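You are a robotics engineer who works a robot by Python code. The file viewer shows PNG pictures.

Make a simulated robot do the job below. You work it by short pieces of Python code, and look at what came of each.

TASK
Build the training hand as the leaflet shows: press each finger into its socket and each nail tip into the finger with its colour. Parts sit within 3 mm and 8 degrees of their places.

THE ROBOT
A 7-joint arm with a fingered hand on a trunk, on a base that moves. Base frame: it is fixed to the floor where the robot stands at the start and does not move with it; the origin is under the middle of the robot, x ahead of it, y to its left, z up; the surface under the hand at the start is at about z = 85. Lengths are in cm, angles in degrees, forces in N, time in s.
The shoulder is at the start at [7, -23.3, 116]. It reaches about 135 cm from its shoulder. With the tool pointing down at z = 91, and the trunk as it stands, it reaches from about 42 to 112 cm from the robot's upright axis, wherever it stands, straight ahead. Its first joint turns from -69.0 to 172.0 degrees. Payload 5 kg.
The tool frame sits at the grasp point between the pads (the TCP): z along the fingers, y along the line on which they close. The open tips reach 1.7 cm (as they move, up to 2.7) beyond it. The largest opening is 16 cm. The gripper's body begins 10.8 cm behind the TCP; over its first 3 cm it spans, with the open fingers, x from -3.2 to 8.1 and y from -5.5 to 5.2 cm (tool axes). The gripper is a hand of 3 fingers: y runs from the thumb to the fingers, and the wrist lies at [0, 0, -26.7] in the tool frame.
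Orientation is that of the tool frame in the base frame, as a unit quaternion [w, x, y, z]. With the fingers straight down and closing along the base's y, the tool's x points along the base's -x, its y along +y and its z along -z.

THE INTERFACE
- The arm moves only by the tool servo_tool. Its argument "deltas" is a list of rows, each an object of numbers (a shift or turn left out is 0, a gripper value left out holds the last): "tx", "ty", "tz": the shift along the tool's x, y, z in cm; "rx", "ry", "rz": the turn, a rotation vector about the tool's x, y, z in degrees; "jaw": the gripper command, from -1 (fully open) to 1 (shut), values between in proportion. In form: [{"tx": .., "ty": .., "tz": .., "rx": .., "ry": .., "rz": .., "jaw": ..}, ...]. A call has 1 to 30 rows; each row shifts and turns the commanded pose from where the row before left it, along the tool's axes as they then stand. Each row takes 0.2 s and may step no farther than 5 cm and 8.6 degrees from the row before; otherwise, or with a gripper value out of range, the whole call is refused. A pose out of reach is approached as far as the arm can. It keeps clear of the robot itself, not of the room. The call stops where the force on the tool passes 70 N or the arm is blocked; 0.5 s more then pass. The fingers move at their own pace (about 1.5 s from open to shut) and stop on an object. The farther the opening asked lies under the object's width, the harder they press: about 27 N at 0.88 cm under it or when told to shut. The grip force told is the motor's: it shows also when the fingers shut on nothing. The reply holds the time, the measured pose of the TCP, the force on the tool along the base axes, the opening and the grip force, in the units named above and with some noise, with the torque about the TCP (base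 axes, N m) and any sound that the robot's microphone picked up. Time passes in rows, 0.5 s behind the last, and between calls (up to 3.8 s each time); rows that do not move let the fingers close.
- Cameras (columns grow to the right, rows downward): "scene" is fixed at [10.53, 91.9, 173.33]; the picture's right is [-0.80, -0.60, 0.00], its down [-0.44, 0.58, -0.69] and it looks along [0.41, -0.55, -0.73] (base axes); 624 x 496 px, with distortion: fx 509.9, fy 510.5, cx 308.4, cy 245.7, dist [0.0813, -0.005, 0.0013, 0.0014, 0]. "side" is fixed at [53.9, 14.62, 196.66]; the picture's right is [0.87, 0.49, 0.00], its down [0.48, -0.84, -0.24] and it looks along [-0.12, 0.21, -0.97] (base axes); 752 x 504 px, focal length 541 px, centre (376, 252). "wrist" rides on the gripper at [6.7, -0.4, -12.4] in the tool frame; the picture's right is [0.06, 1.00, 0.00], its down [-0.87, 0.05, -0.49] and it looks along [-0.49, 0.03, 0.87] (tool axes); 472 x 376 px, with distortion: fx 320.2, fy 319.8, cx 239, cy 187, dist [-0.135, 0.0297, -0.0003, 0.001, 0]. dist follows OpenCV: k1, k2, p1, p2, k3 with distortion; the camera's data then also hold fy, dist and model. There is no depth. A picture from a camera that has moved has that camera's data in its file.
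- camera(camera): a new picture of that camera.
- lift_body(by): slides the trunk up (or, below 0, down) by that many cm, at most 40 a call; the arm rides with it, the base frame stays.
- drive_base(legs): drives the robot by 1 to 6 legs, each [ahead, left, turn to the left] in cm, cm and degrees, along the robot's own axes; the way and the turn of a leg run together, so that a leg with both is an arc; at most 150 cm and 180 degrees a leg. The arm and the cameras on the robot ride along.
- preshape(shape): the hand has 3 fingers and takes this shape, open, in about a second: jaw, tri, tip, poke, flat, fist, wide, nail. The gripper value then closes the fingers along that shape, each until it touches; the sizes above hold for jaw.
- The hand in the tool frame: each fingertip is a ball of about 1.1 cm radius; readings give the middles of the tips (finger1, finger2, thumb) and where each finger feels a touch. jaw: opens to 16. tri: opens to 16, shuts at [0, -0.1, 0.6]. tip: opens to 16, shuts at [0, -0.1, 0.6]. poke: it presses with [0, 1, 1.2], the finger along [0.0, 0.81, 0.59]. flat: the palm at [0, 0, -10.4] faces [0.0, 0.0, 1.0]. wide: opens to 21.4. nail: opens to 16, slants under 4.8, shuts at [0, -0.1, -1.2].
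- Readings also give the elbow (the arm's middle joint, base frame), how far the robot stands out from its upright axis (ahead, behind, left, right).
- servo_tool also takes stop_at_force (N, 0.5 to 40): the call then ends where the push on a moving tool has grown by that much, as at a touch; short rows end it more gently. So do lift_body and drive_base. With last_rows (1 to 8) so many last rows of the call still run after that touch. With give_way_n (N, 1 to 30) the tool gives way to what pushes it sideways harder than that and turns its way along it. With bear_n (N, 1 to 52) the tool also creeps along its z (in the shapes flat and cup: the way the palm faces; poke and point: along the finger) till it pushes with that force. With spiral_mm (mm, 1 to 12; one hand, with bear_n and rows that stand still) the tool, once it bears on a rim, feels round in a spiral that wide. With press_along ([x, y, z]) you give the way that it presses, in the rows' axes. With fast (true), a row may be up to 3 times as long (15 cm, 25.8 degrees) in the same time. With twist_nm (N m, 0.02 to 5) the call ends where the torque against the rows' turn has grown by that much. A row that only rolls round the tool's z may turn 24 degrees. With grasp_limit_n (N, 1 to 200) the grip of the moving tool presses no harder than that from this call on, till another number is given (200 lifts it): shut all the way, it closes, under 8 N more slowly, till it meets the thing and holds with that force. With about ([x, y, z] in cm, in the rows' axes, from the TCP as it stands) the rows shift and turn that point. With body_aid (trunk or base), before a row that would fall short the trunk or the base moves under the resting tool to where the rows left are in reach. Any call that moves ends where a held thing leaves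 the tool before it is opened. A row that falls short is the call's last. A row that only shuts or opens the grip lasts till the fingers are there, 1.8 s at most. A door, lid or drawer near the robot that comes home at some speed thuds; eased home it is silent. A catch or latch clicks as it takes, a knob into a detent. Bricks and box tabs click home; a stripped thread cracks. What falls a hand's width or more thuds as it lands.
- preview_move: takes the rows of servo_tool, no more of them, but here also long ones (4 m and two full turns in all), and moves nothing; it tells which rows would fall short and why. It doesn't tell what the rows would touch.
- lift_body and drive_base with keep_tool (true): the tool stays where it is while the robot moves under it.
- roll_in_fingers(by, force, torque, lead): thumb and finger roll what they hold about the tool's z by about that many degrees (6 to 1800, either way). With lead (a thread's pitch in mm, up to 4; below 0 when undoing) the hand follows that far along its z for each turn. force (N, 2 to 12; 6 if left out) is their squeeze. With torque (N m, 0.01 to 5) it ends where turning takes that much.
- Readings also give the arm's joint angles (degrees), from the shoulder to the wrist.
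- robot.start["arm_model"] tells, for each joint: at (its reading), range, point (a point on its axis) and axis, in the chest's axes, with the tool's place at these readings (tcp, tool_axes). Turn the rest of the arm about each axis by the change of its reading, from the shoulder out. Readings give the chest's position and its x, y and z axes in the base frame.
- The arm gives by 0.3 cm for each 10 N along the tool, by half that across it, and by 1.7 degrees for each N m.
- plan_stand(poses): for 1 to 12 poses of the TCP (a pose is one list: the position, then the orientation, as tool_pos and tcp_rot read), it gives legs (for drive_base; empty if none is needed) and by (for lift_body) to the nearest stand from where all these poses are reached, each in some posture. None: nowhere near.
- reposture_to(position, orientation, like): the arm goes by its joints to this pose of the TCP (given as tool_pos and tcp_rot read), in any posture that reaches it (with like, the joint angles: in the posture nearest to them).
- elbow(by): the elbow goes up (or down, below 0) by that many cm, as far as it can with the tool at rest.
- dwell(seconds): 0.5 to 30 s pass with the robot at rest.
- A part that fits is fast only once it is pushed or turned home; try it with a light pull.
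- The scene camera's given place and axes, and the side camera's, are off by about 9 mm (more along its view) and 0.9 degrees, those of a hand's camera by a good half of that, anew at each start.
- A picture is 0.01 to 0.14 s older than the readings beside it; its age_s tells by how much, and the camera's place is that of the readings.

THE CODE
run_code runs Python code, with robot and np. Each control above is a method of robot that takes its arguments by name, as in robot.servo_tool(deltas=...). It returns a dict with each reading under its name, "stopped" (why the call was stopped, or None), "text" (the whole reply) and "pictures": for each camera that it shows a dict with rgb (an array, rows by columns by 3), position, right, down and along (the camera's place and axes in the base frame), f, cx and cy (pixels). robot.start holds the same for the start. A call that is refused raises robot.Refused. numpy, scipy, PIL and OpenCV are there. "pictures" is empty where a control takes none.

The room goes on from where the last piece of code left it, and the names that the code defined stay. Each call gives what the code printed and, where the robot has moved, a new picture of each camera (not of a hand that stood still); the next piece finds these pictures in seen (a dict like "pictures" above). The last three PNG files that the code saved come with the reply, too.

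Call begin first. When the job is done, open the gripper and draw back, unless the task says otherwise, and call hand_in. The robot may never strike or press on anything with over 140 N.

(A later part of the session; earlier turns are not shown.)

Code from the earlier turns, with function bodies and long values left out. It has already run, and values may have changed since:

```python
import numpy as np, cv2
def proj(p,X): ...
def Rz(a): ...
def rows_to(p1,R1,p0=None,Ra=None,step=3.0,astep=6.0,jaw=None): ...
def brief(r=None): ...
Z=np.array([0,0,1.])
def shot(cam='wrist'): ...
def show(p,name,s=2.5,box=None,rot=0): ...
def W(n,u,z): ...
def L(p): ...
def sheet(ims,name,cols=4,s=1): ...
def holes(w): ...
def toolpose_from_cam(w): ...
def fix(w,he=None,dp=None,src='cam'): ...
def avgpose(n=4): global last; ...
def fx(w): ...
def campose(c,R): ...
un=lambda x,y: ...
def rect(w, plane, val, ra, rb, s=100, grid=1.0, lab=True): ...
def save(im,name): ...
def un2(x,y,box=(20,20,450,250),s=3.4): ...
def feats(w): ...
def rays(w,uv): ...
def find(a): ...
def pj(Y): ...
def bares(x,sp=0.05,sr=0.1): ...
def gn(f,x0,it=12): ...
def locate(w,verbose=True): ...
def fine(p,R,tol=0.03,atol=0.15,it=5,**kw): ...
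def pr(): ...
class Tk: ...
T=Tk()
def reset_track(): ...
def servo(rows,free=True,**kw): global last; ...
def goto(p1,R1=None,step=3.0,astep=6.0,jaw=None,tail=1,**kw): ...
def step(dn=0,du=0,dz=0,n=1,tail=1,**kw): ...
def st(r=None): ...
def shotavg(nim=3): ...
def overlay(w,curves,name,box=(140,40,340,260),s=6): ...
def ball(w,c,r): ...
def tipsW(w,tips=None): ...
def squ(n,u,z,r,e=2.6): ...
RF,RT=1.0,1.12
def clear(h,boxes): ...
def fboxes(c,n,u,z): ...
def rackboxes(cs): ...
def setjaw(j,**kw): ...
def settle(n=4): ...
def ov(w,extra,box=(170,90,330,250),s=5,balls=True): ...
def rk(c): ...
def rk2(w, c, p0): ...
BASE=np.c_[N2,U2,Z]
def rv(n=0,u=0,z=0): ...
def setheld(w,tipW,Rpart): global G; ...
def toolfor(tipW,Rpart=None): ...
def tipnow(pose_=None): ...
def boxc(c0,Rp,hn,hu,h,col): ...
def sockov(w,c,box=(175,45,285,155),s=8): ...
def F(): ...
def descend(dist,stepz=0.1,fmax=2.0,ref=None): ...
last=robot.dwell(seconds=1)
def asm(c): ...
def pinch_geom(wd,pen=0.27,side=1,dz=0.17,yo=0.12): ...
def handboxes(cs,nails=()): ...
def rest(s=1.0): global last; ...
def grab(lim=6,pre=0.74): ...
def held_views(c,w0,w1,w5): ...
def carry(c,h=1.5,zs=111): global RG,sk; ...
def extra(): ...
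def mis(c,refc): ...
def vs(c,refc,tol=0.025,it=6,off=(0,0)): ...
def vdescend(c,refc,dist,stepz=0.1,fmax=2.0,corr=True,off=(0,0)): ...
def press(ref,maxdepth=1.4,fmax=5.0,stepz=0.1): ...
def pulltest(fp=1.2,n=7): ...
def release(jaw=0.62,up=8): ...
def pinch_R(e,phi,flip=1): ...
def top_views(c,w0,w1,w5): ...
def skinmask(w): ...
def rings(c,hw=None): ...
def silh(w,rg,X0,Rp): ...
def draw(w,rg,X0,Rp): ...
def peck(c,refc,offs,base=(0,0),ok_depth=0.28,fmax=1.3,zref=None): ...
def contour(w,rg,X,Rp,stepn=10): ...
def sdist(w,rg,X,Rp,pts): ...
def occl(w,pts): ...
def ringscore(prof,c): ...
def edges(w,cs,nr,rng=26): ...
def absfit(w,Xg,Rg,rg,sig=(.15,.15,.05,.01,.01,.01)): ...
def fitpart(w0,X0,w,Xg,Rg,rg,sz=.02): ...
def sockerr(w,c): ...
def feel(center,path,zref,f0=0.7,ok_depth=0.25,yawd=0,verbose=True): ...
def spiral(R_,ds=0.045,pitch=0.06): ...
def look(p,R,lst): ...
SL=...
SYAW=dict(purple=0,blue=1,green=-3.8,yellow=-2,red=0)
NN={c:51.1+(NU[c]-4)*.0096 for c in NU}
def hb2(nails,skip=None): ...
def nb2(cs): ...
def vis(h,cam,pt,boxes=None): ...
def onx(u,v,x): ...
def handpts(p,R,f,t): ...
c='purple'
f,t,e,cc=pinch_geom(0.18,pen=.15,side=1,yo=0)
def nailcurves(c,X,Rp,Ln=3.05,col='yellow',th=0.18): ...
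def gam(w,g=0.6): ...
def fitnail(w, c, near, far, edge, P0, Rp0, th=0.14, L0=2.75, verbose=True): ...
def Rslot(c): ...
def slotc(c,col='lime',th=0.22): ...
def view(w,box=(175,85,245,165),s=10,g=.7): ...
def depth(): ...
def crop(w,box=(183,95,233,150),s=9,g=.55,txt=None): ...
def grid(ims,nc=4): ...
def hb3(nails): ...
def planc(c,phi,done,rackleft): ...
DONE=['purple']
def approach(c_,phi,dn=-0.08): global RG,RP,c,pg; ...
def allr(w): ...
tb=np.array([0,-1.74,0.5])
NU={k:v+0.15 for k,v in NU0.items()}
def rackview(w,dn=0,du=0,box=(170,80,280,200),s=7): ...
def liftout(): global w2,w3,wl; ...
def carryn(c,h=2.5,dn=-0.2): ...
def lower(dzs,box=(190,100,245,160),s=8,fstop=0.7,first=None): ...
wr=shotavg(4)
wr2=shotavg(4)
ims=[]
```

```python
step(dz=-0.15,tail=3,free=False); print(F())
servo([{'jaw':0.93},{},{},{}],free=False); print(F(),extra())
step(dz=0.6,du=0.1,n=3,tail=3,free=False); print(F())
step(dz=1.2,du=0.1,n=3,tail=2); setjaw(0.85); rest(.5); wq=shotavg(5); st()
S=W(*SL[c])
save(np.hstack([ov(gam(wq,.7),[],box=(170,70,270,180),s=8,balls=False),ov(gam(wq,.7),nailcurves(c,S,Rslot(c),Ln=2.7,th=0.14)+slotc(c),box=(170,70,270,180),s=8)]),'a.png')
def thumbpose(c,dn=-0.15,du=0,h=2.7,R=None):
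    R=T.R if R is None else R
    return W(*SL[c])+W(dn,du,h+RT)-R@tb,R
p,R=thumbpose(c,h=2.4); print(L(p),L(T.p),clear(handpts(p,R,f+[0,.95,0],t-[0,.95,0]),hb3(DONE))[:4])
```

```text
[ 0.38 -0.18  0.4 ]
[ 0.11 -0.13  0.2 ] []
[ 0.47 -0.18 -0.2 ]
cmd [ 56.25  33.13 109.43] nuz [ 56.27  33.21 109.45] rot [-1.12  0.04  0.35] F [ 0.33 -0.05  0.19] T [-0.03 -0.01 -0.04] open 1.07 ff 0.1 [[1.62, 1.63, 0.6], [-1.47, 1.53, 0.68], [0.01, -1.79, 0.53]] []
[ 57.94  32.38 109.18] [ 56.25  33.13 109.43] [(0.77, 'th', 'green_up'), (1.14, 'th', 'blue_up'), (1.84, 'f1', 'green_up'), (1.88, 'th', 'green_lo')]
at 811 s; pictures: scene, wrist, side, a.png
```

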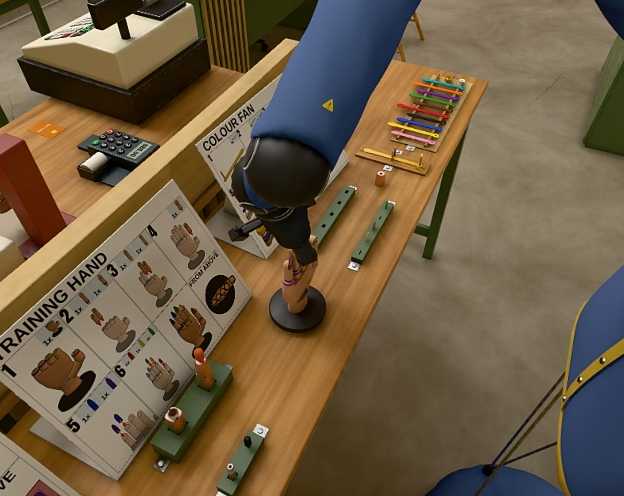

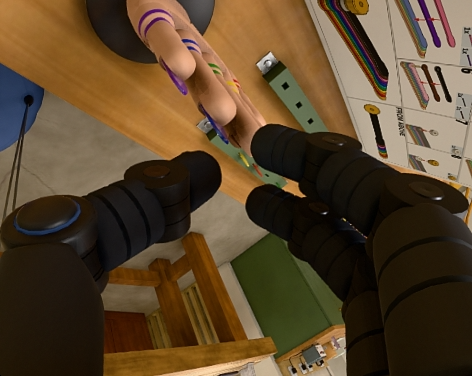

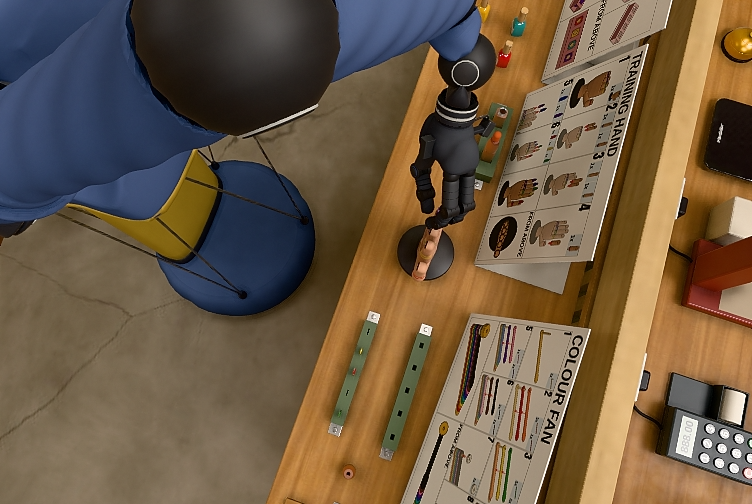

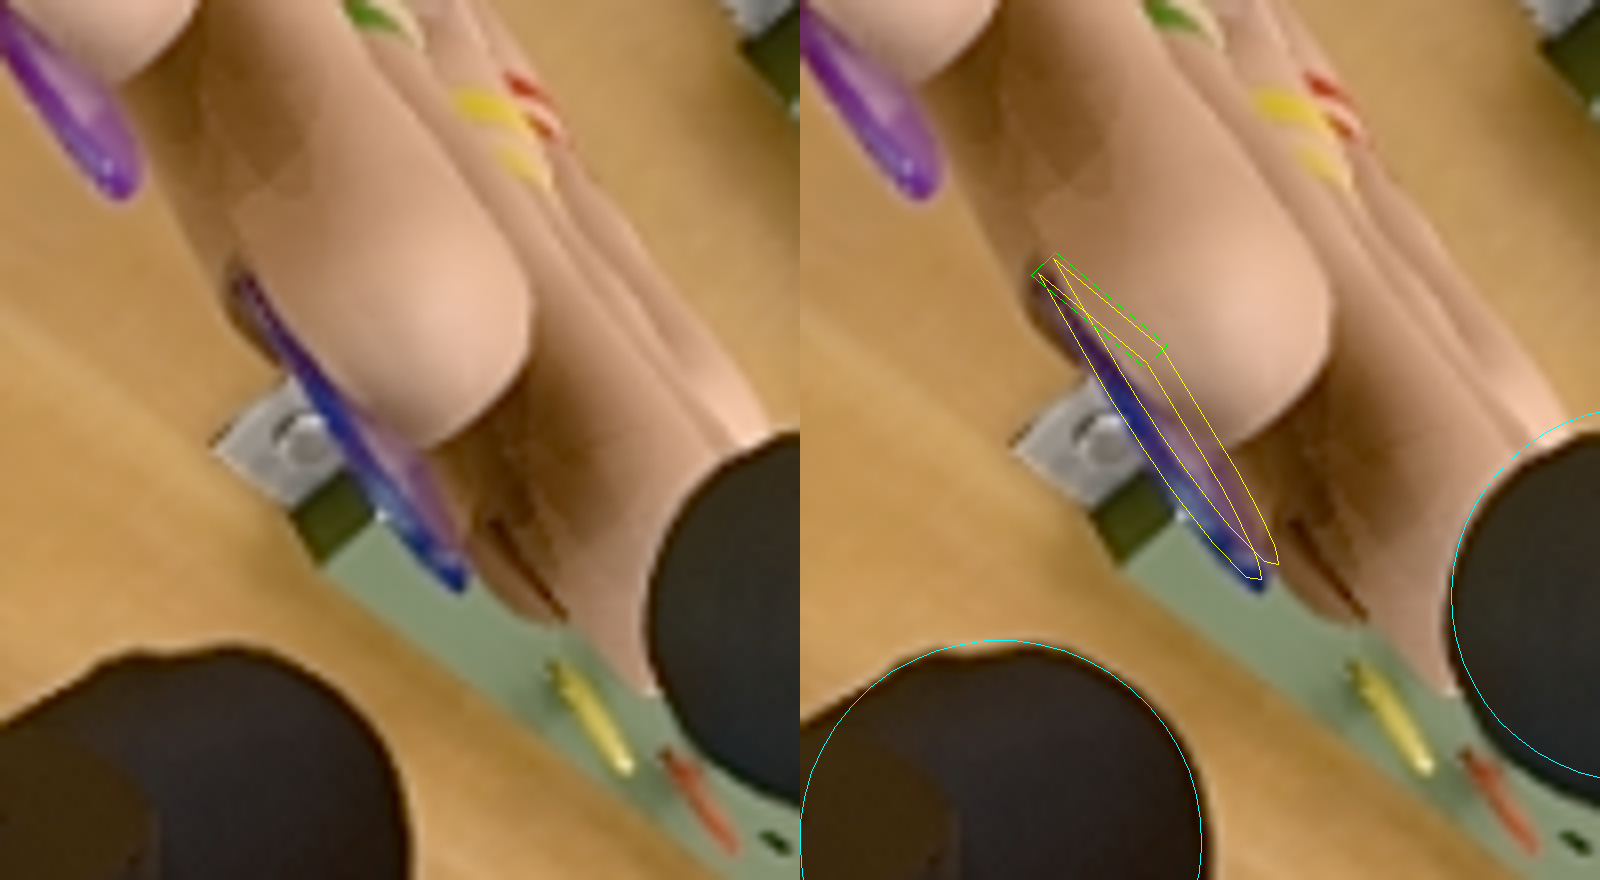

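```python
def toppress(c,dn=-0.2,du=0,fmax=5.0,h0=3.0):
    p,R=thumbpose(c,dn,du,h=h0+0.9)
    cl=clear(handpts(p-1.4*Z,R,f+[0,.95,0],t-[0,.95,0]),hb3([k for k in DONE if k!=c]))[0]; print(cl); assert cl[0]>0.3
    goto(W(*L(T.p)[:2],p[2]),step=.7); goto(p,R,step=.7); settle(4); goto(*thumbpose(c,dn,du,h=h0),step=.3); rest(.5); print(F())
    ims=[]; sn=False
    for k in range(14):
        step(dz=-0.05,tail=4,free=False); f_=F(); x_=extra(); hh=L(T.p+T.R@tb)[2]-RT-SL[c][2]
        print('h %.2f'%hh,f_,[l for l in last['text'].split('\n') if l.startswith('touch')],x_)
        if f_[2]>0.6: ims.append(crop(shotavg(2),box=(150,100,230,190),s=5,txt='%.2f F%.1f'%(hh,f_[2])))
        sn=sn or any('snap' in l for l in x_)
        if sn or f_[2]>fmax: break
    step(dz=0.8,n=3,tail=2,free=False); print(extra())
    step(dz=0.5); rest(.5); ims.append(crop(shotavg(3),box=(150,80,230,170),s=5))
    save(grid(ims),'a.png'); return sn
print(toppress(c))
```

```text
(0.85, 'th', 'green_up')
[-0.26 -0.06  0.13]
h 2.94 [ 0.08  0.16 -0.21] [] []
h 2.89 [-0.08  0.07 -0.24] [] []
h 2.84 [ 0.09  0.15 -0.17] [] []
h 2.79 [-0.07 -0.25  0.01] [] []
h 2.74 [0.41 0.13 0.61] ['touch: [-, -, [0.21, -2.31, 1.43]]'] []
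h 2.69 [ 0.5  -0.3   0.83] ['touch: [-, -, [0.16, -2.33, 1.48]]'] []
h 2.64 [ 1.08 -0.02  1.56] ['touch: [-, -, [0.19, -2.27, 1.5]]'] []
h 2.59 [ 0.92 -0.3   3.15] ['touch: [-, -, [0.18, -2.29, 1.46]]'] []
h 2.54 [ 0.85 -0.43  3.29] ['touch: [-, -, [0.25, -2.28, 1.52]]'] []
h 2.49 [ 0.12 -0.68  6.01] ['touch: [-, -, [0.18, -2.34, 1.51]]'] []
[]
False
at 831 s; pictures: scene, wrist, side, a.png
```

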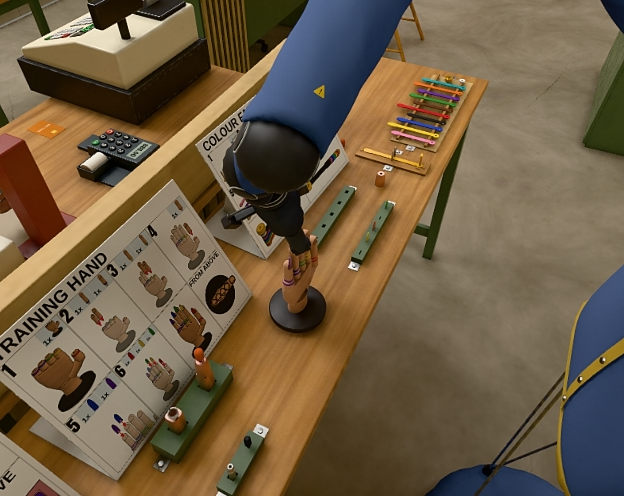

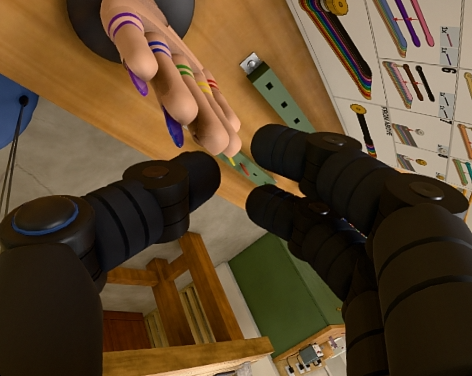

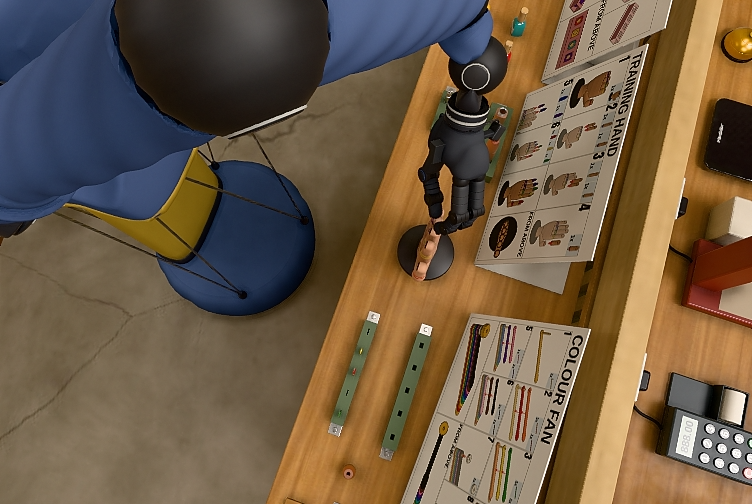

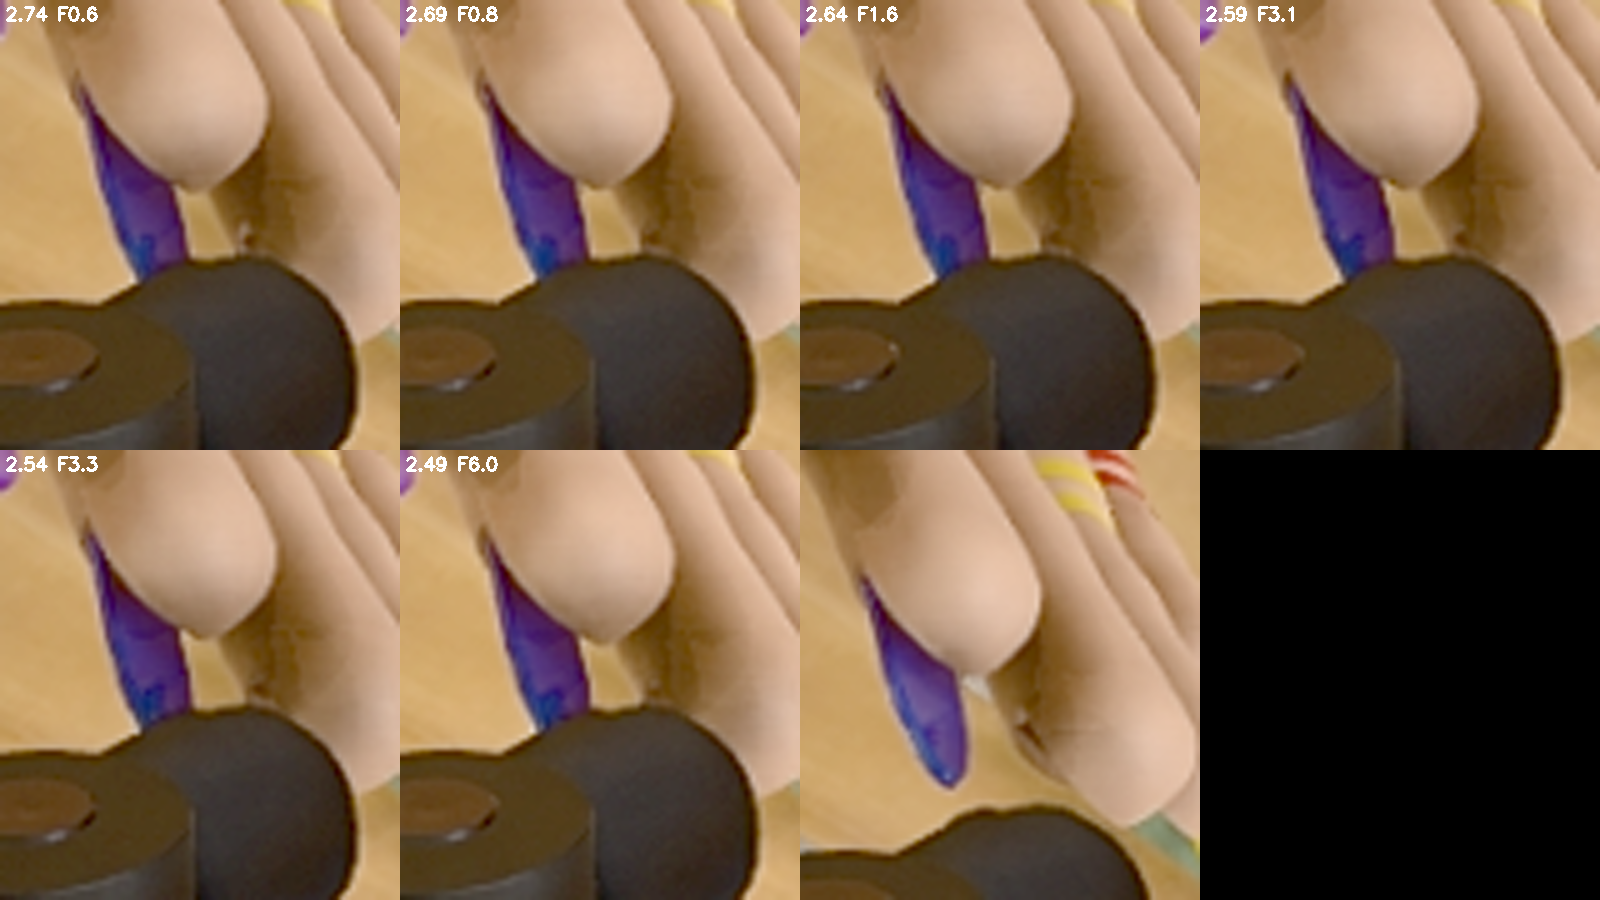

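```python
r=robot.camera(camera='wrist'); print(r['text'][:900]); print(r.keys())
goto(W(*L(wq['tool'][0])[:2],T.p[2]),step=.7); goto(wq['tool'][0],step=.5); rest(.8); wq2=shotavg(5); st()
S=W(*SL[c])
save(np.hstack([ov(gam(x,.7),nailcurves(c,S+W(-.08,0,0),Rslot(c),Ln=2.7,th=0.14)+nailcurves('purple',W(*SL['purple'])+W(-.08,0,0),BASE,Ln=2.7,th=0.14),box=(150,50,260,170),s=8,balls=False) for x in (wq,wq2)]),'a.png')
```

```text
taken
dict_keys(['stopped', 'text', 'taken', 'pictures'])
cmd [ 56.25  33.14 109.42] nuz [ 56.25  33.25 109.41] rot [-1.11  0.07  0.45] F [0.18 0.16 0.01] T [-0.03 -0.03  0.  ] open 1.2 ff 0.1 [[1.62, 1.63, 0.6], [-1.47, 1.53, 0.68], [-0.02, -1.78, 0.44]] []
at 834 s; pictures: scene, wrist, side, a.png
```

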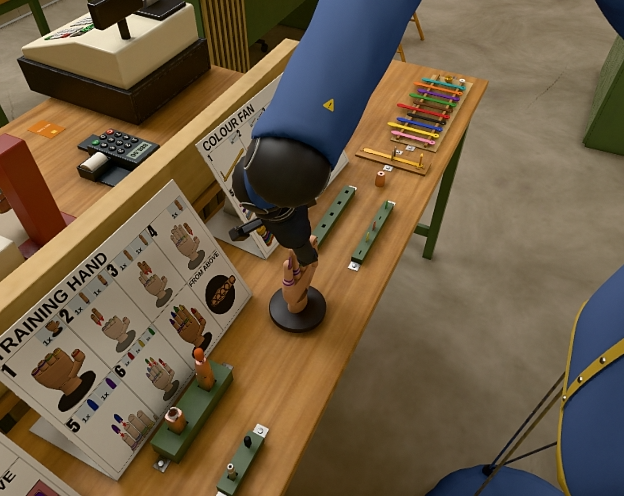

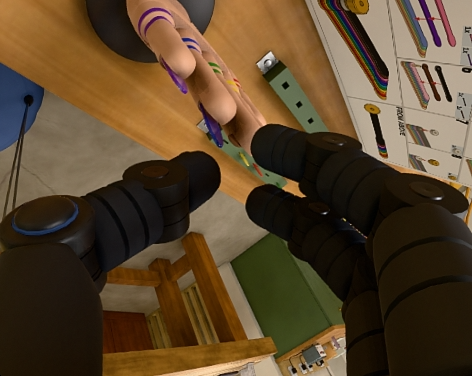

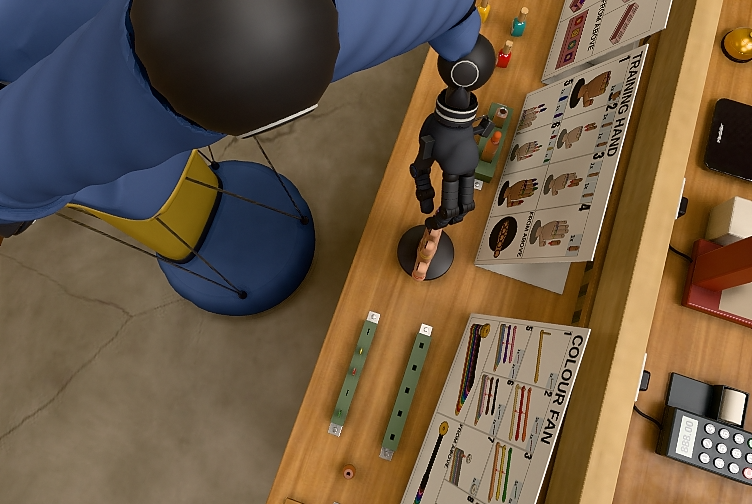

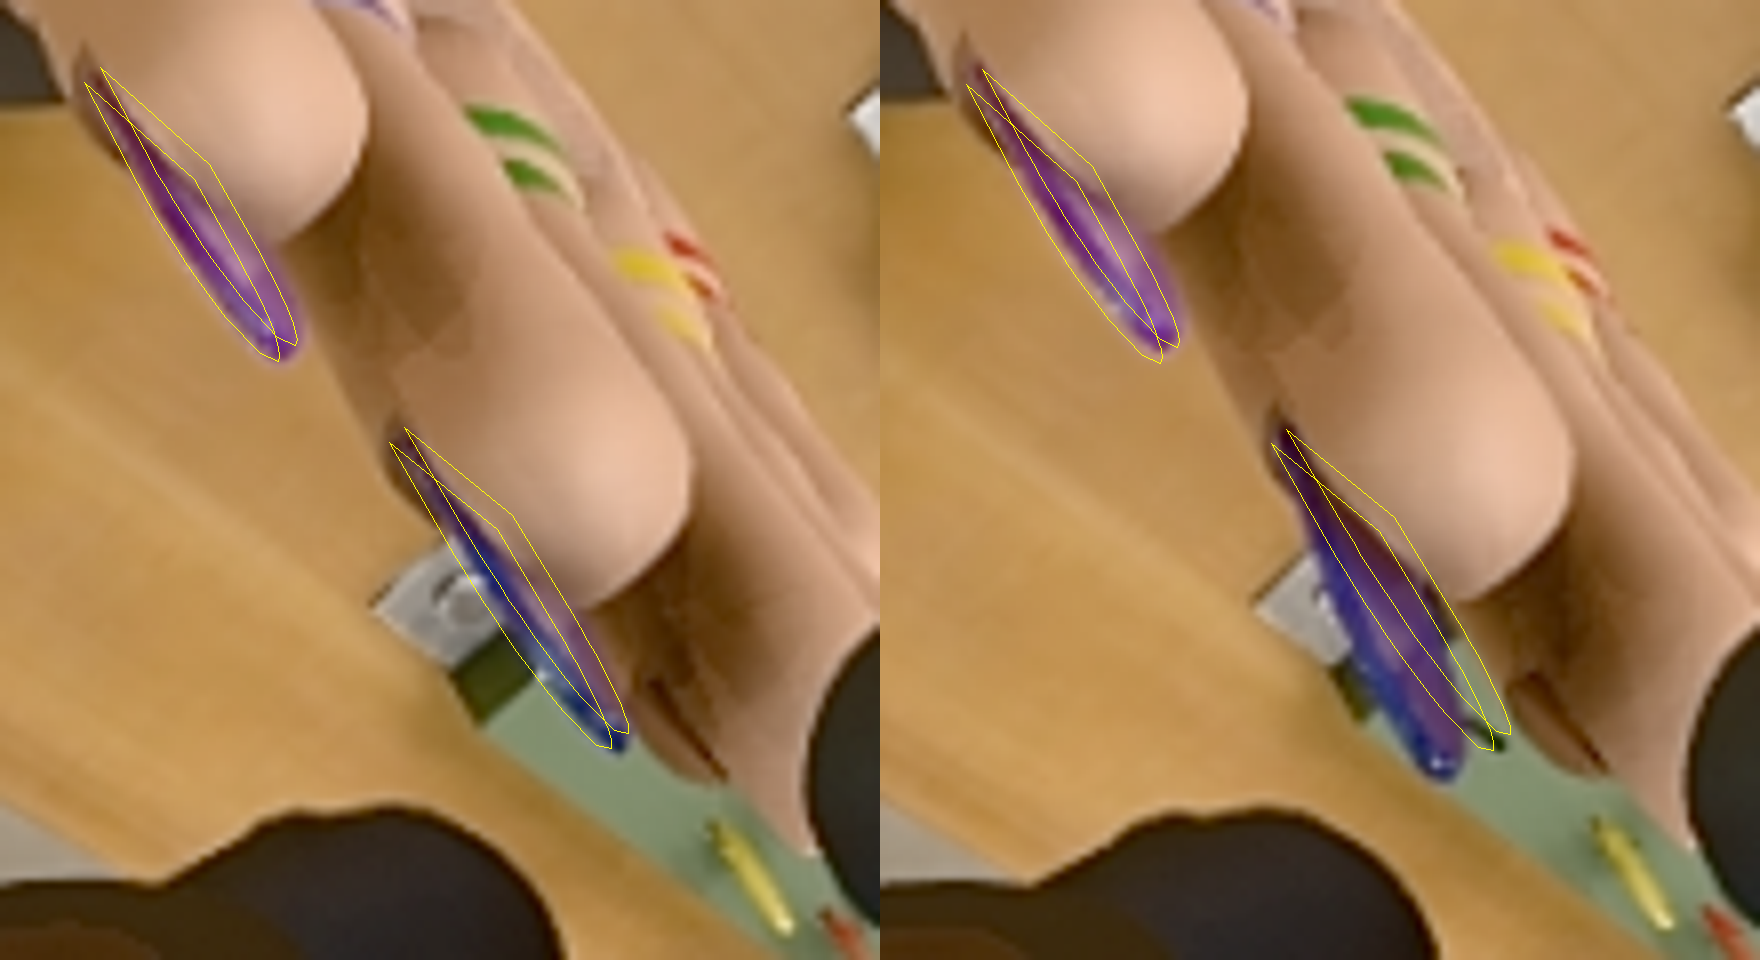

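```python
def pinchpose(c,h,dn=-0.08,du=0,R=None):
    R=T.R if R is None else R
    return W(*SL[c])+W(dn,du,h)-R@cc,R
print(L(T.R@(np.array([0.19,-2.3,1.5])-tb)))
p,R=pinchpose(c,2.62,dn=-0.07,du=0.03)
print(L(p),clear(handpts(p,R,f+[0,.95,0],t-[0,.95,0]),hb3(DONE))[:3])
goto(p+0.9*Z,R,step=.5); goto(p+W(-0.1,0,0.3),R,step=.3,tail=3); print(F())
servo([{'jaw':0.92},{},{}],free=False); goto(p,R,step=.2,tail=3); print(F()); rest(.4); wr=shotavg(4)
servo([{'jaw':1},{},{},{}],grasp_limit_n=4,free=False); rest(.5); st(); wr2=shotavg(4)
servo([{'jaw':1},{},{},{}],grasp_limit_n=9,free=False); print(extra()); rest(.5); st(); wr3=shotavg(4)
save(np.hstack([ov(gam(x,.55),nailcurves(c,S+W(-.08,0,0),Rslot(c),Ln=2.74,th=0.14),box=(195,105,260,185),s=9,balls=False) for x in (wr,wr2,wr3)]),'b.png')
```

```text
[-0.19 -0.08 -1.14]
[ 56.2   32.93 107.81] [(0.09, 'f1', 'green_up'), (0.66, 'f1', 'blue_up'), (0.79, 'f2', 'green_up')]
[ 0.15 -0.03  0.  ]
[-0.31  0.03  0.03]
Traceback (most recent call last):
  File "code109", line 9, in <module>
    servo([{'jaw':0.92},{},{}],free=False); goto(p,R,step=.2,tail=3); print(F()); rest(.4); wr=shotavg(4)
                                                                                  ~~~~^^^^
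  File "code41", line 4, in rest
    last=robot.dwell(seconds=s); return last
Refused: 0.4 is not a number from 0.5 to 30
at 838 s; pictures: scene, wrist, side
```

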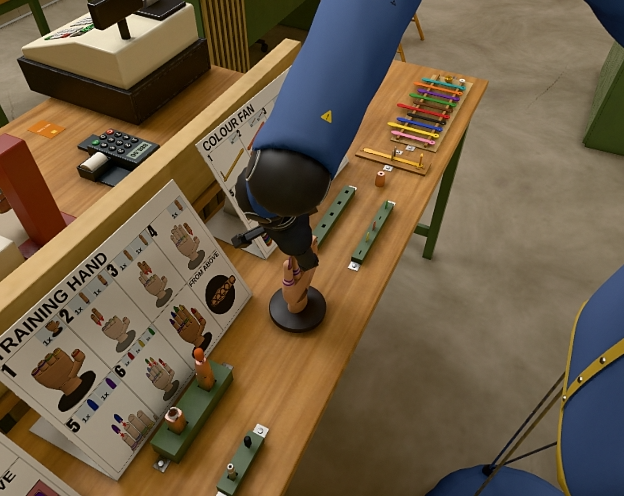

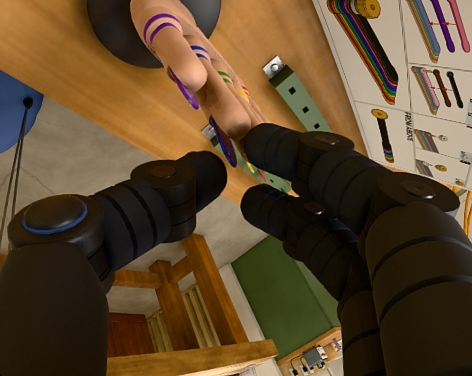

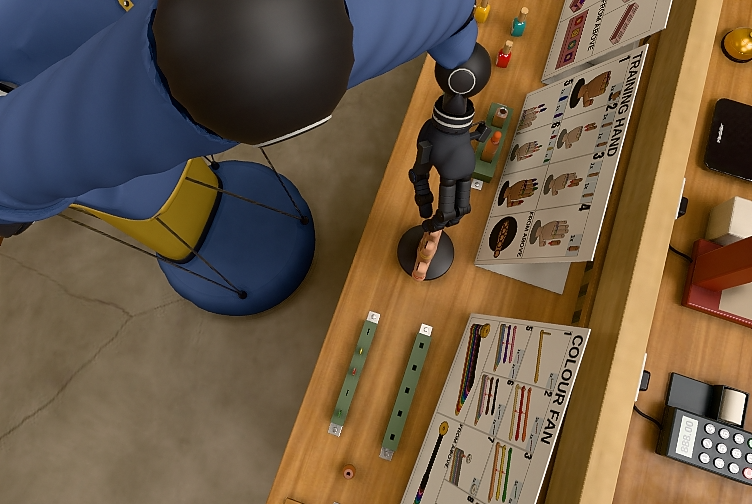

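```python
wr=shotavg(4)
servo([{'jaw':1},{},{},{}],grasp_limit_n=4,free=False); print(extra()); rest(.5); st(); wr2=shotavg(4)
servo([{'jaw':1},{},{},{}],grasp_limit_n=9,free=False); print(extra()); rest(.5); st(); wr3=shotavg(4)
save(np.hstack([ov(gam(x,.55),nailcurves(c,S+W(-.08,0,0),Rslot(c),Ln=2.74,th=0.14),box=(195,105,260,185),s=9,balls=False) for x in (wr,wr2,wr3)]),'b.png')
```

```text
[]
cmd [ 56.19  32.94 107.8 ] nuz [ 56.14  32.99 107.73] rot [-1.11  0.07  0.45] F [-0.06 -0.49  0.09] T [-0.02 -0.01 -0.05] open 0.02 ff 4.6 [[1.47, 0.71, 0.59], [-1.53, 0.65, 0.56], [0.01, -0.85, 0.53]] ['touch: [[0.91, 0.1, 0.64], -, [0.19, 0.07, 0.45]]']
['heard: snap']
cmd [ 56.19  32.94 107.8 ] nuz [ 56.16  32.98 107.69] rot [-1.11  0.07  0.45] F [ 1.28 -0.53  0.08] T [-0.02 -0.02 -0.01] open 0.02 ff 9.1 [[1.47, 0.71, 0.59], [-1.58, 0.48, 0.65], [-0.02, -0.75, 0.42]] ['touch: [[0.9, 0.07, 0.79], -, [0.11, 0.05, 0.55]]']
at 841 s; pictures: scene, wrist, side, b.png
```

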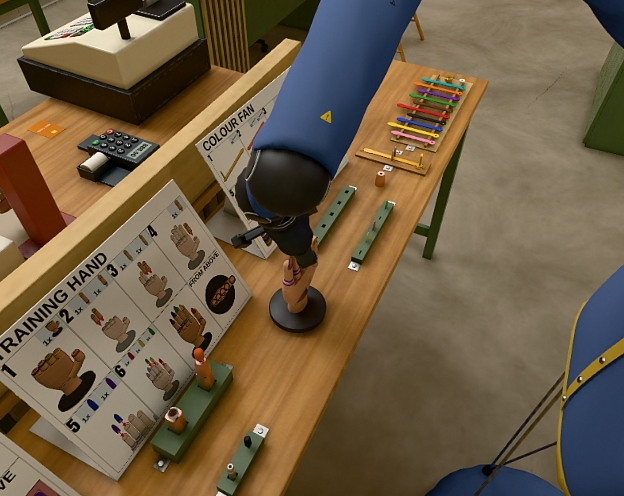

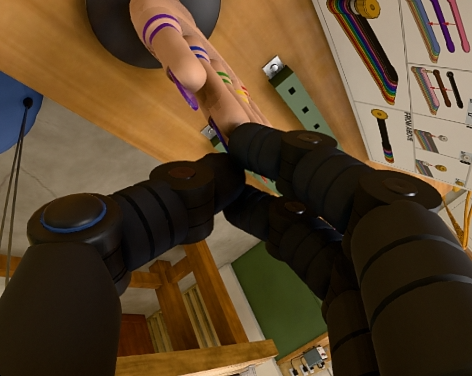

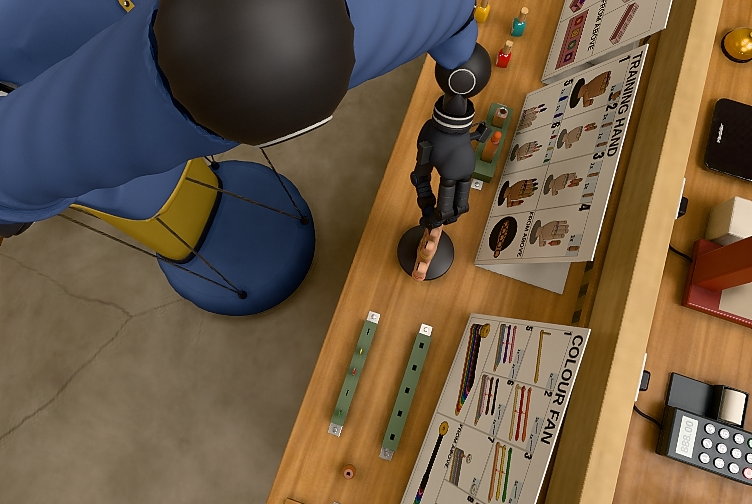

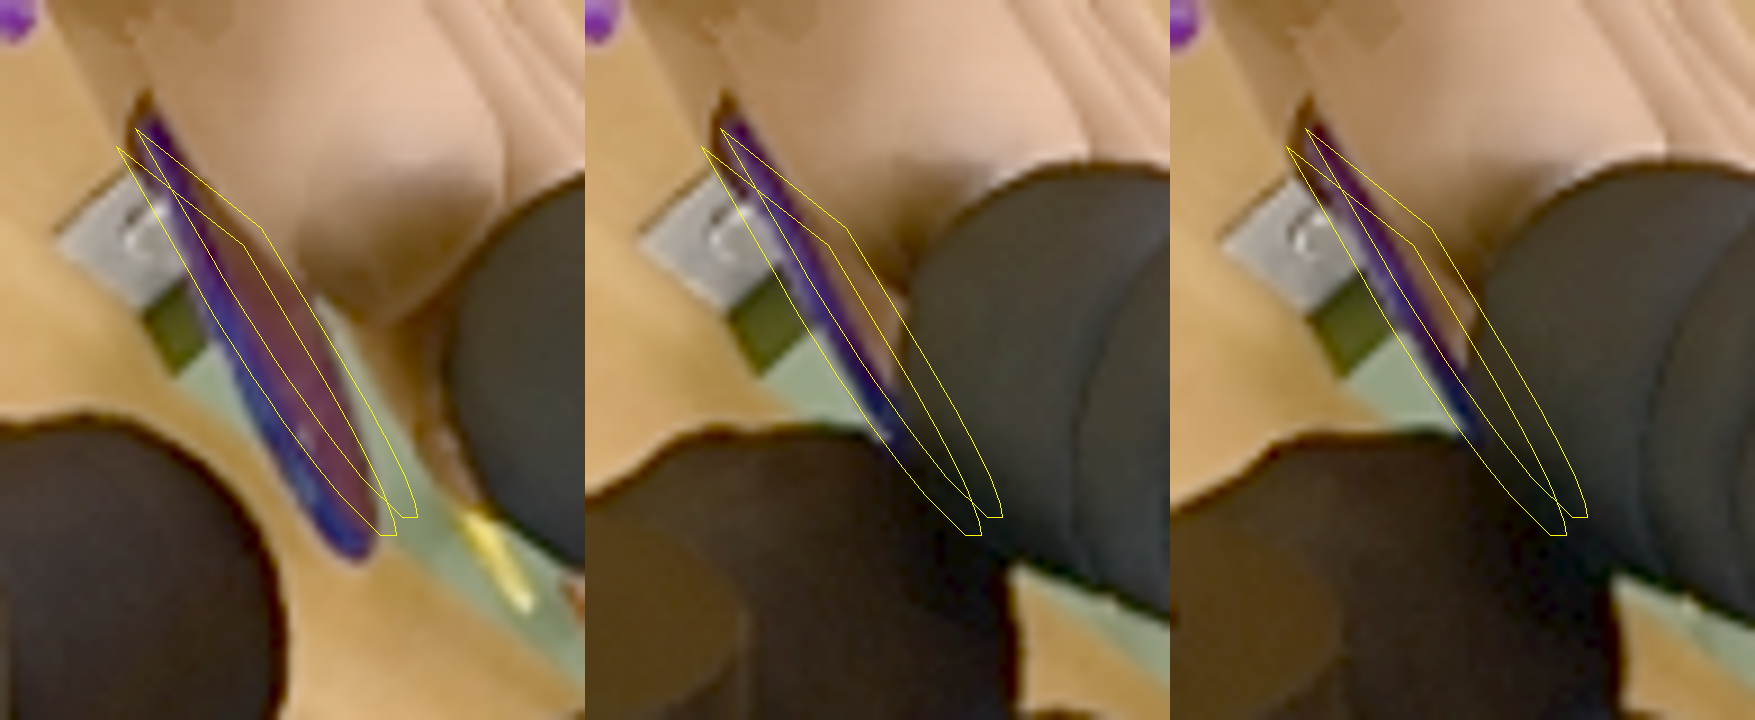

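```python
def pullrelease(c,regrip=True,dn=-0.03,du=0.03):
    if regrip:
        servo([{'jaw':0.93},{},{},{}],free=False); print(F(),extra())
        goto(*pinchpose(c,2.42,dn=dn,du=du),step=.2,tail=3)
        servo([{'jaw':1},{},{},{}],grasp_limit_n=5,free=False); print(F(),extra())
    up=0
    for k in range(4):
        step(dz=0.07,tail=5,free=False); up+=.07; print('pull %.2f'%up,F(),extra())
        if F()[2]<-0.9: break
    step(dz=-up*0.6,tail=2,free=False)
    servo([{'jaw':0.93},{},{},{}],free=False); print(F(),extra())
    step(dz=0.6,du=0.1,n=3,tail=3,free=False); print(F())
    step(dz=1.4,du=0.1,n=4,tail=2); step(dz=2,n=3,tail=2); rest(.6); st()
    w=shotavg(5)
    cur=sum([nailcurves(k,W(*SL[k])+W(-.06,0,0),Rslot(k),Ln=2.7,th=0.14) for k in set(DONE+[c])],[])
    save(np.hstack([ov(gam(w,.7),[],box=(120,10,270,170),s=6,balls=False),ov(gam(w,.7),cur,box=(120,10,270,170),s=6,balls=False)]),'a.png'); return w
wq3=pullrelease(c)
```

```text
[ 0.5   0.13 -0.3 ] []
[ 0.86 -0.43  0.25] []
pull 0.07 [ 0.68 -0.16 -0.02] []
pull 0.14 [ 0.75 -0.3  -0.48] []
pull 0.21 [ 0.85  0.04 -0.45] []
pull 0.28 [ 0.88 -0.25 -1.12] []
[ 0.32 -0.17  0.23] []
[0.14 0.2  0.19]
cmd [ 56.2   33.16 111.72] nuz [ 56.12  33.23 111.8 ] rot [-1.11  0.07  0.45] F [-0.03  0.45 -0.19] T [-0.02  0.04  0.  ] open 0.52 ff 0.0 [[1.54, 1.29, 0.65], [-1.52, 1.32, 0.58], [0.04, -1.44, 0.54]] []
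at 858 s; pictures: scene, wrist, side, a.png
```

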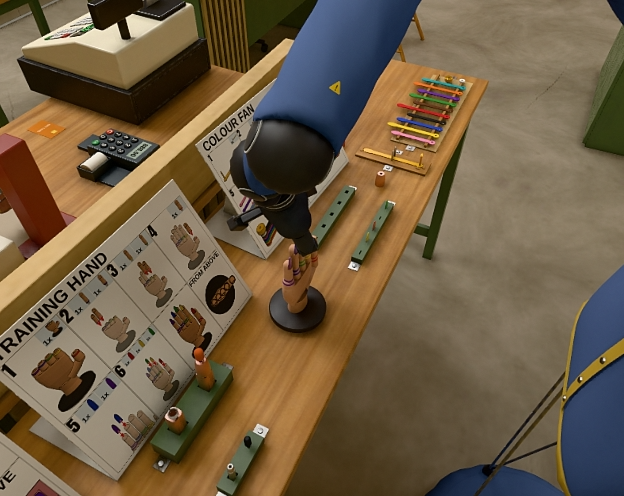

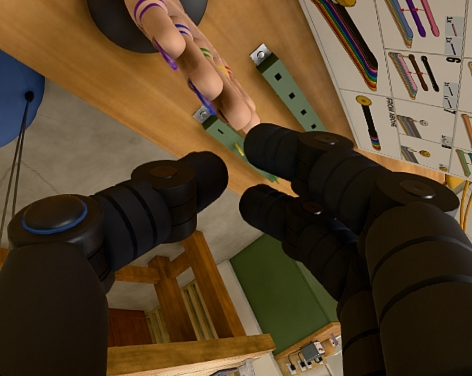

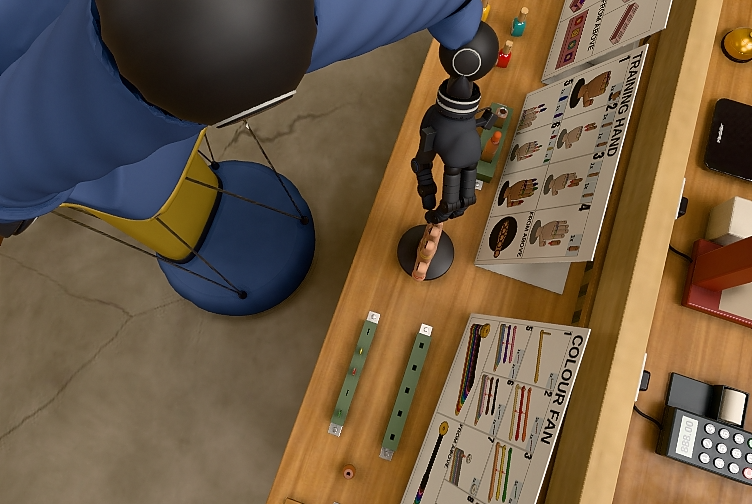

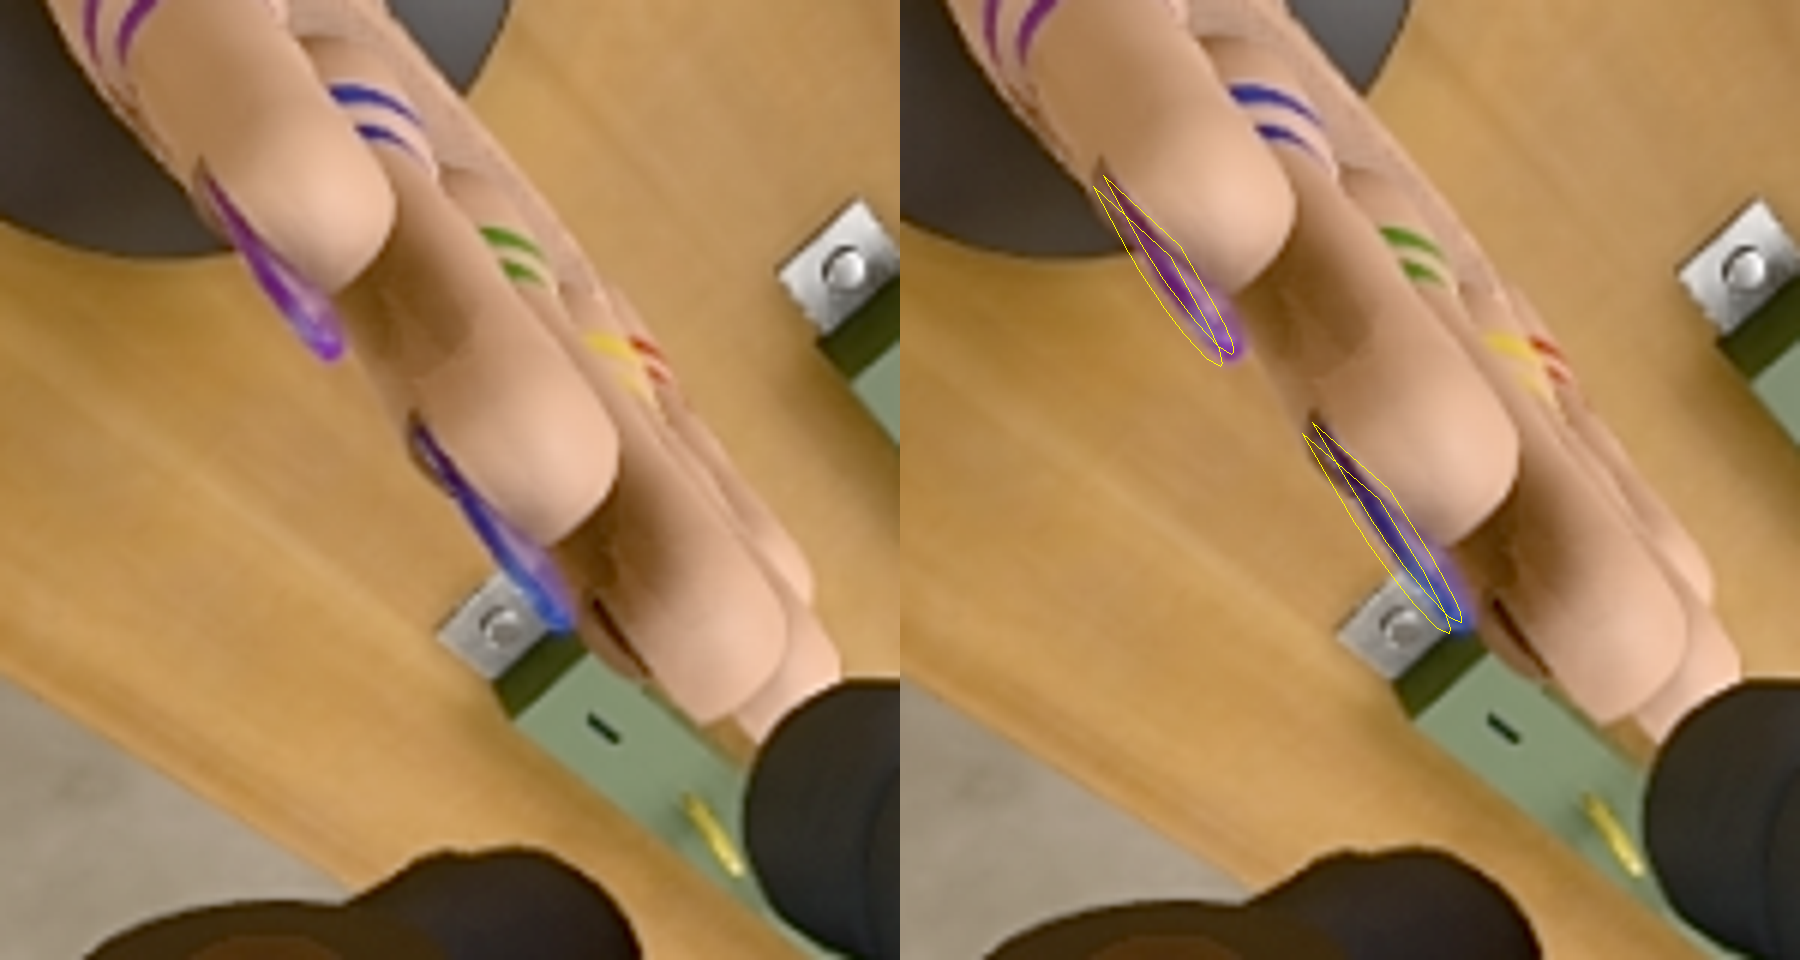

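```python
DONE=['purple','blue']; LEFT=['yellow','red','green']
def planc(c,phi,done,rackleft):
    R=pinch_R(e,phi,-1); Rs=rv(0,0,SYAW[c])@R
    pin=W(*SL[c])+2.3*Z; p=pin-Rs@cc
    a=min([[x for x in clear(handpts(p+dz*Z,Rs,f,t),hb3(done)) if x[2]!=c+'_up'][0]+(dz,) for dz in np.arange(0,12,.5)])
    b=min([[x for x in clear(handpts(p+dz*Z,Rs,f+[0,.6,0],t-[0,.6,0]),hb3(done)) if x[2]!=c+'_up'][0]+(dz,) for dz in np.arange(0.1,12,.5)])
    pr=W(NN[c],NU[c],89.0)-R@cc
    d=clear(handpts(pr,R,f+[0,.95,0],t-[0,.95,0]),{**nb2(rackleft),**hb3(done),'base':((52,25,85),(63,37,86.2))})[0]
    print(c,phi,a,b,d)
for phi in (0,-10,-15,-20,-25,-30,-35): planc('red',phi,DONE,['yellow','green'])
for phi in (-20,-25,-30,-35,-40,-45): planc('yellow',phi,DONE+['red'],['green'])
for phi in (-20,-25,-30,-35,-40,-45): planc('green',phi,DONE+['red','yellow'],[])
```

```text
red 0 (1.21, 'th', 'yellow_lo', np.float64(0.0)) (1.18, 'th', 'yellow_lo', np.float64(0.1)) (0.94, 'f2', 'rack')
red -10 (1.11, 'th', 'yellow_lo', np.float64(0.0)) (1.16, 'th', 'yellow_lo', np.float64(0.1)) (0.83, 'th', 'rack')
red -15 (1.06, 'th', 'yellow_lo', np.float64(0.0)) (1.14, 'th', 'yellow_lo', np.float64(0.1)) (0.77, 'th', 'rack')
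red -20 (1.02, 'th', 'yellow_lo', np.float64(0.0)) (1.13, 'th', 'yellow_lo', np.float64(0.1)) (0.72, 'th', 'rack')
red -25 (0.99, 'th', 'yellow_lo', np.float64(0.0)) (1.12, 'th', 'yellow_lo', np.float64(0.1)) (0.67, 'th', 'rack')
red -30 (0.96, 'th', 'yellow_lo', np.float64(0.0)) (1.12, 'th', 'yellow_lo', np.float64(0.1)) (0.63, 'th', 'rack')
red -35 (0.94, 'th', 'yellow_lo', np.float64(0.0)) (1.11, 'th', 'yellow_lo', np.float64(0.1)) (0.58, 'th', 'rack')
yellow -20 (0.45, 'f1', 'green_up', np.float64(0.0)) (0.7, 'th', 'green_lo', np.float64(0.1)) (0.71, 'th', 'rack')
yellow -25 (0.45, 'f1', 'green_up', np.float64(0.0)) (0.7, 'th', 'green_lo', np.float64(0.1)) (0.66, 'th', 'rack')
yellow -30 (0.45, 'f1', 'green_up', np.float64(0.0)) (0.69, 'th', 'green_lo', np.float64(0.1)) (0.61, 'th', 'rack')
yellow -35 (0.45, 'f1', 'green_up', np.float64(0.0)) (0.69, 'th', 'green_lo', np.float64(0.1)) (0.57, 'th', 'rack')
yellow -40 (0.44, 'f1', 'green_up', np.float64(0.0)) (0.69, 'th', 'green_lo', np.float64(0.1)) (0.53, 'th', 'rack')
yellow -45 (0.41, 'f1', 'green_up', np.float64(0.0)) (0.68, 'th', 'green_lo', np.float64(0.1)) (0.49, 'th', 'rack')
green -20 (0.74, 'f2', 'yellow_tip', np.float64(0.0)) (0.74, 'f2', 'yellow_tip', np.float64(0.1)) (0.75, 'th', 'rack')
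green -25 (0.87, 'f2', 'yellow_tip', np.float64(0.0)) (0.93, 'f2', 'yellow_tip', np.float64(0.1)) (0.7, 'th', 'rack')
green -30 (0.94, 'th', 'blue_tip', np.float64(0.0)) (0.97, 'th', 'blue_nail', np.float64(0.1)) (0.65, 'th', 'rack')
green -35 (0.9, 'th', 'blue_tip', np.float64(0.0)) (0.98, 'th', 'blue_nail', np.float64(0.1)) (0.61, 'th', 'rack')
green -40 (0.87, 'th', 'blue_tip', np.float64(0.0)) (0.97, 'th', 'blue_nail', np.float64(0.1)) (0.57, 'th', 'rack')
green -45 (0.83, 'th', 'blue_tip', np.float64(0.0)) (0.97, 'th', 'blue_nail', np.float64(0.1)) (0.53, 'th', 'rack')
at 858 s; pictures: none, as the robot has not moved
```

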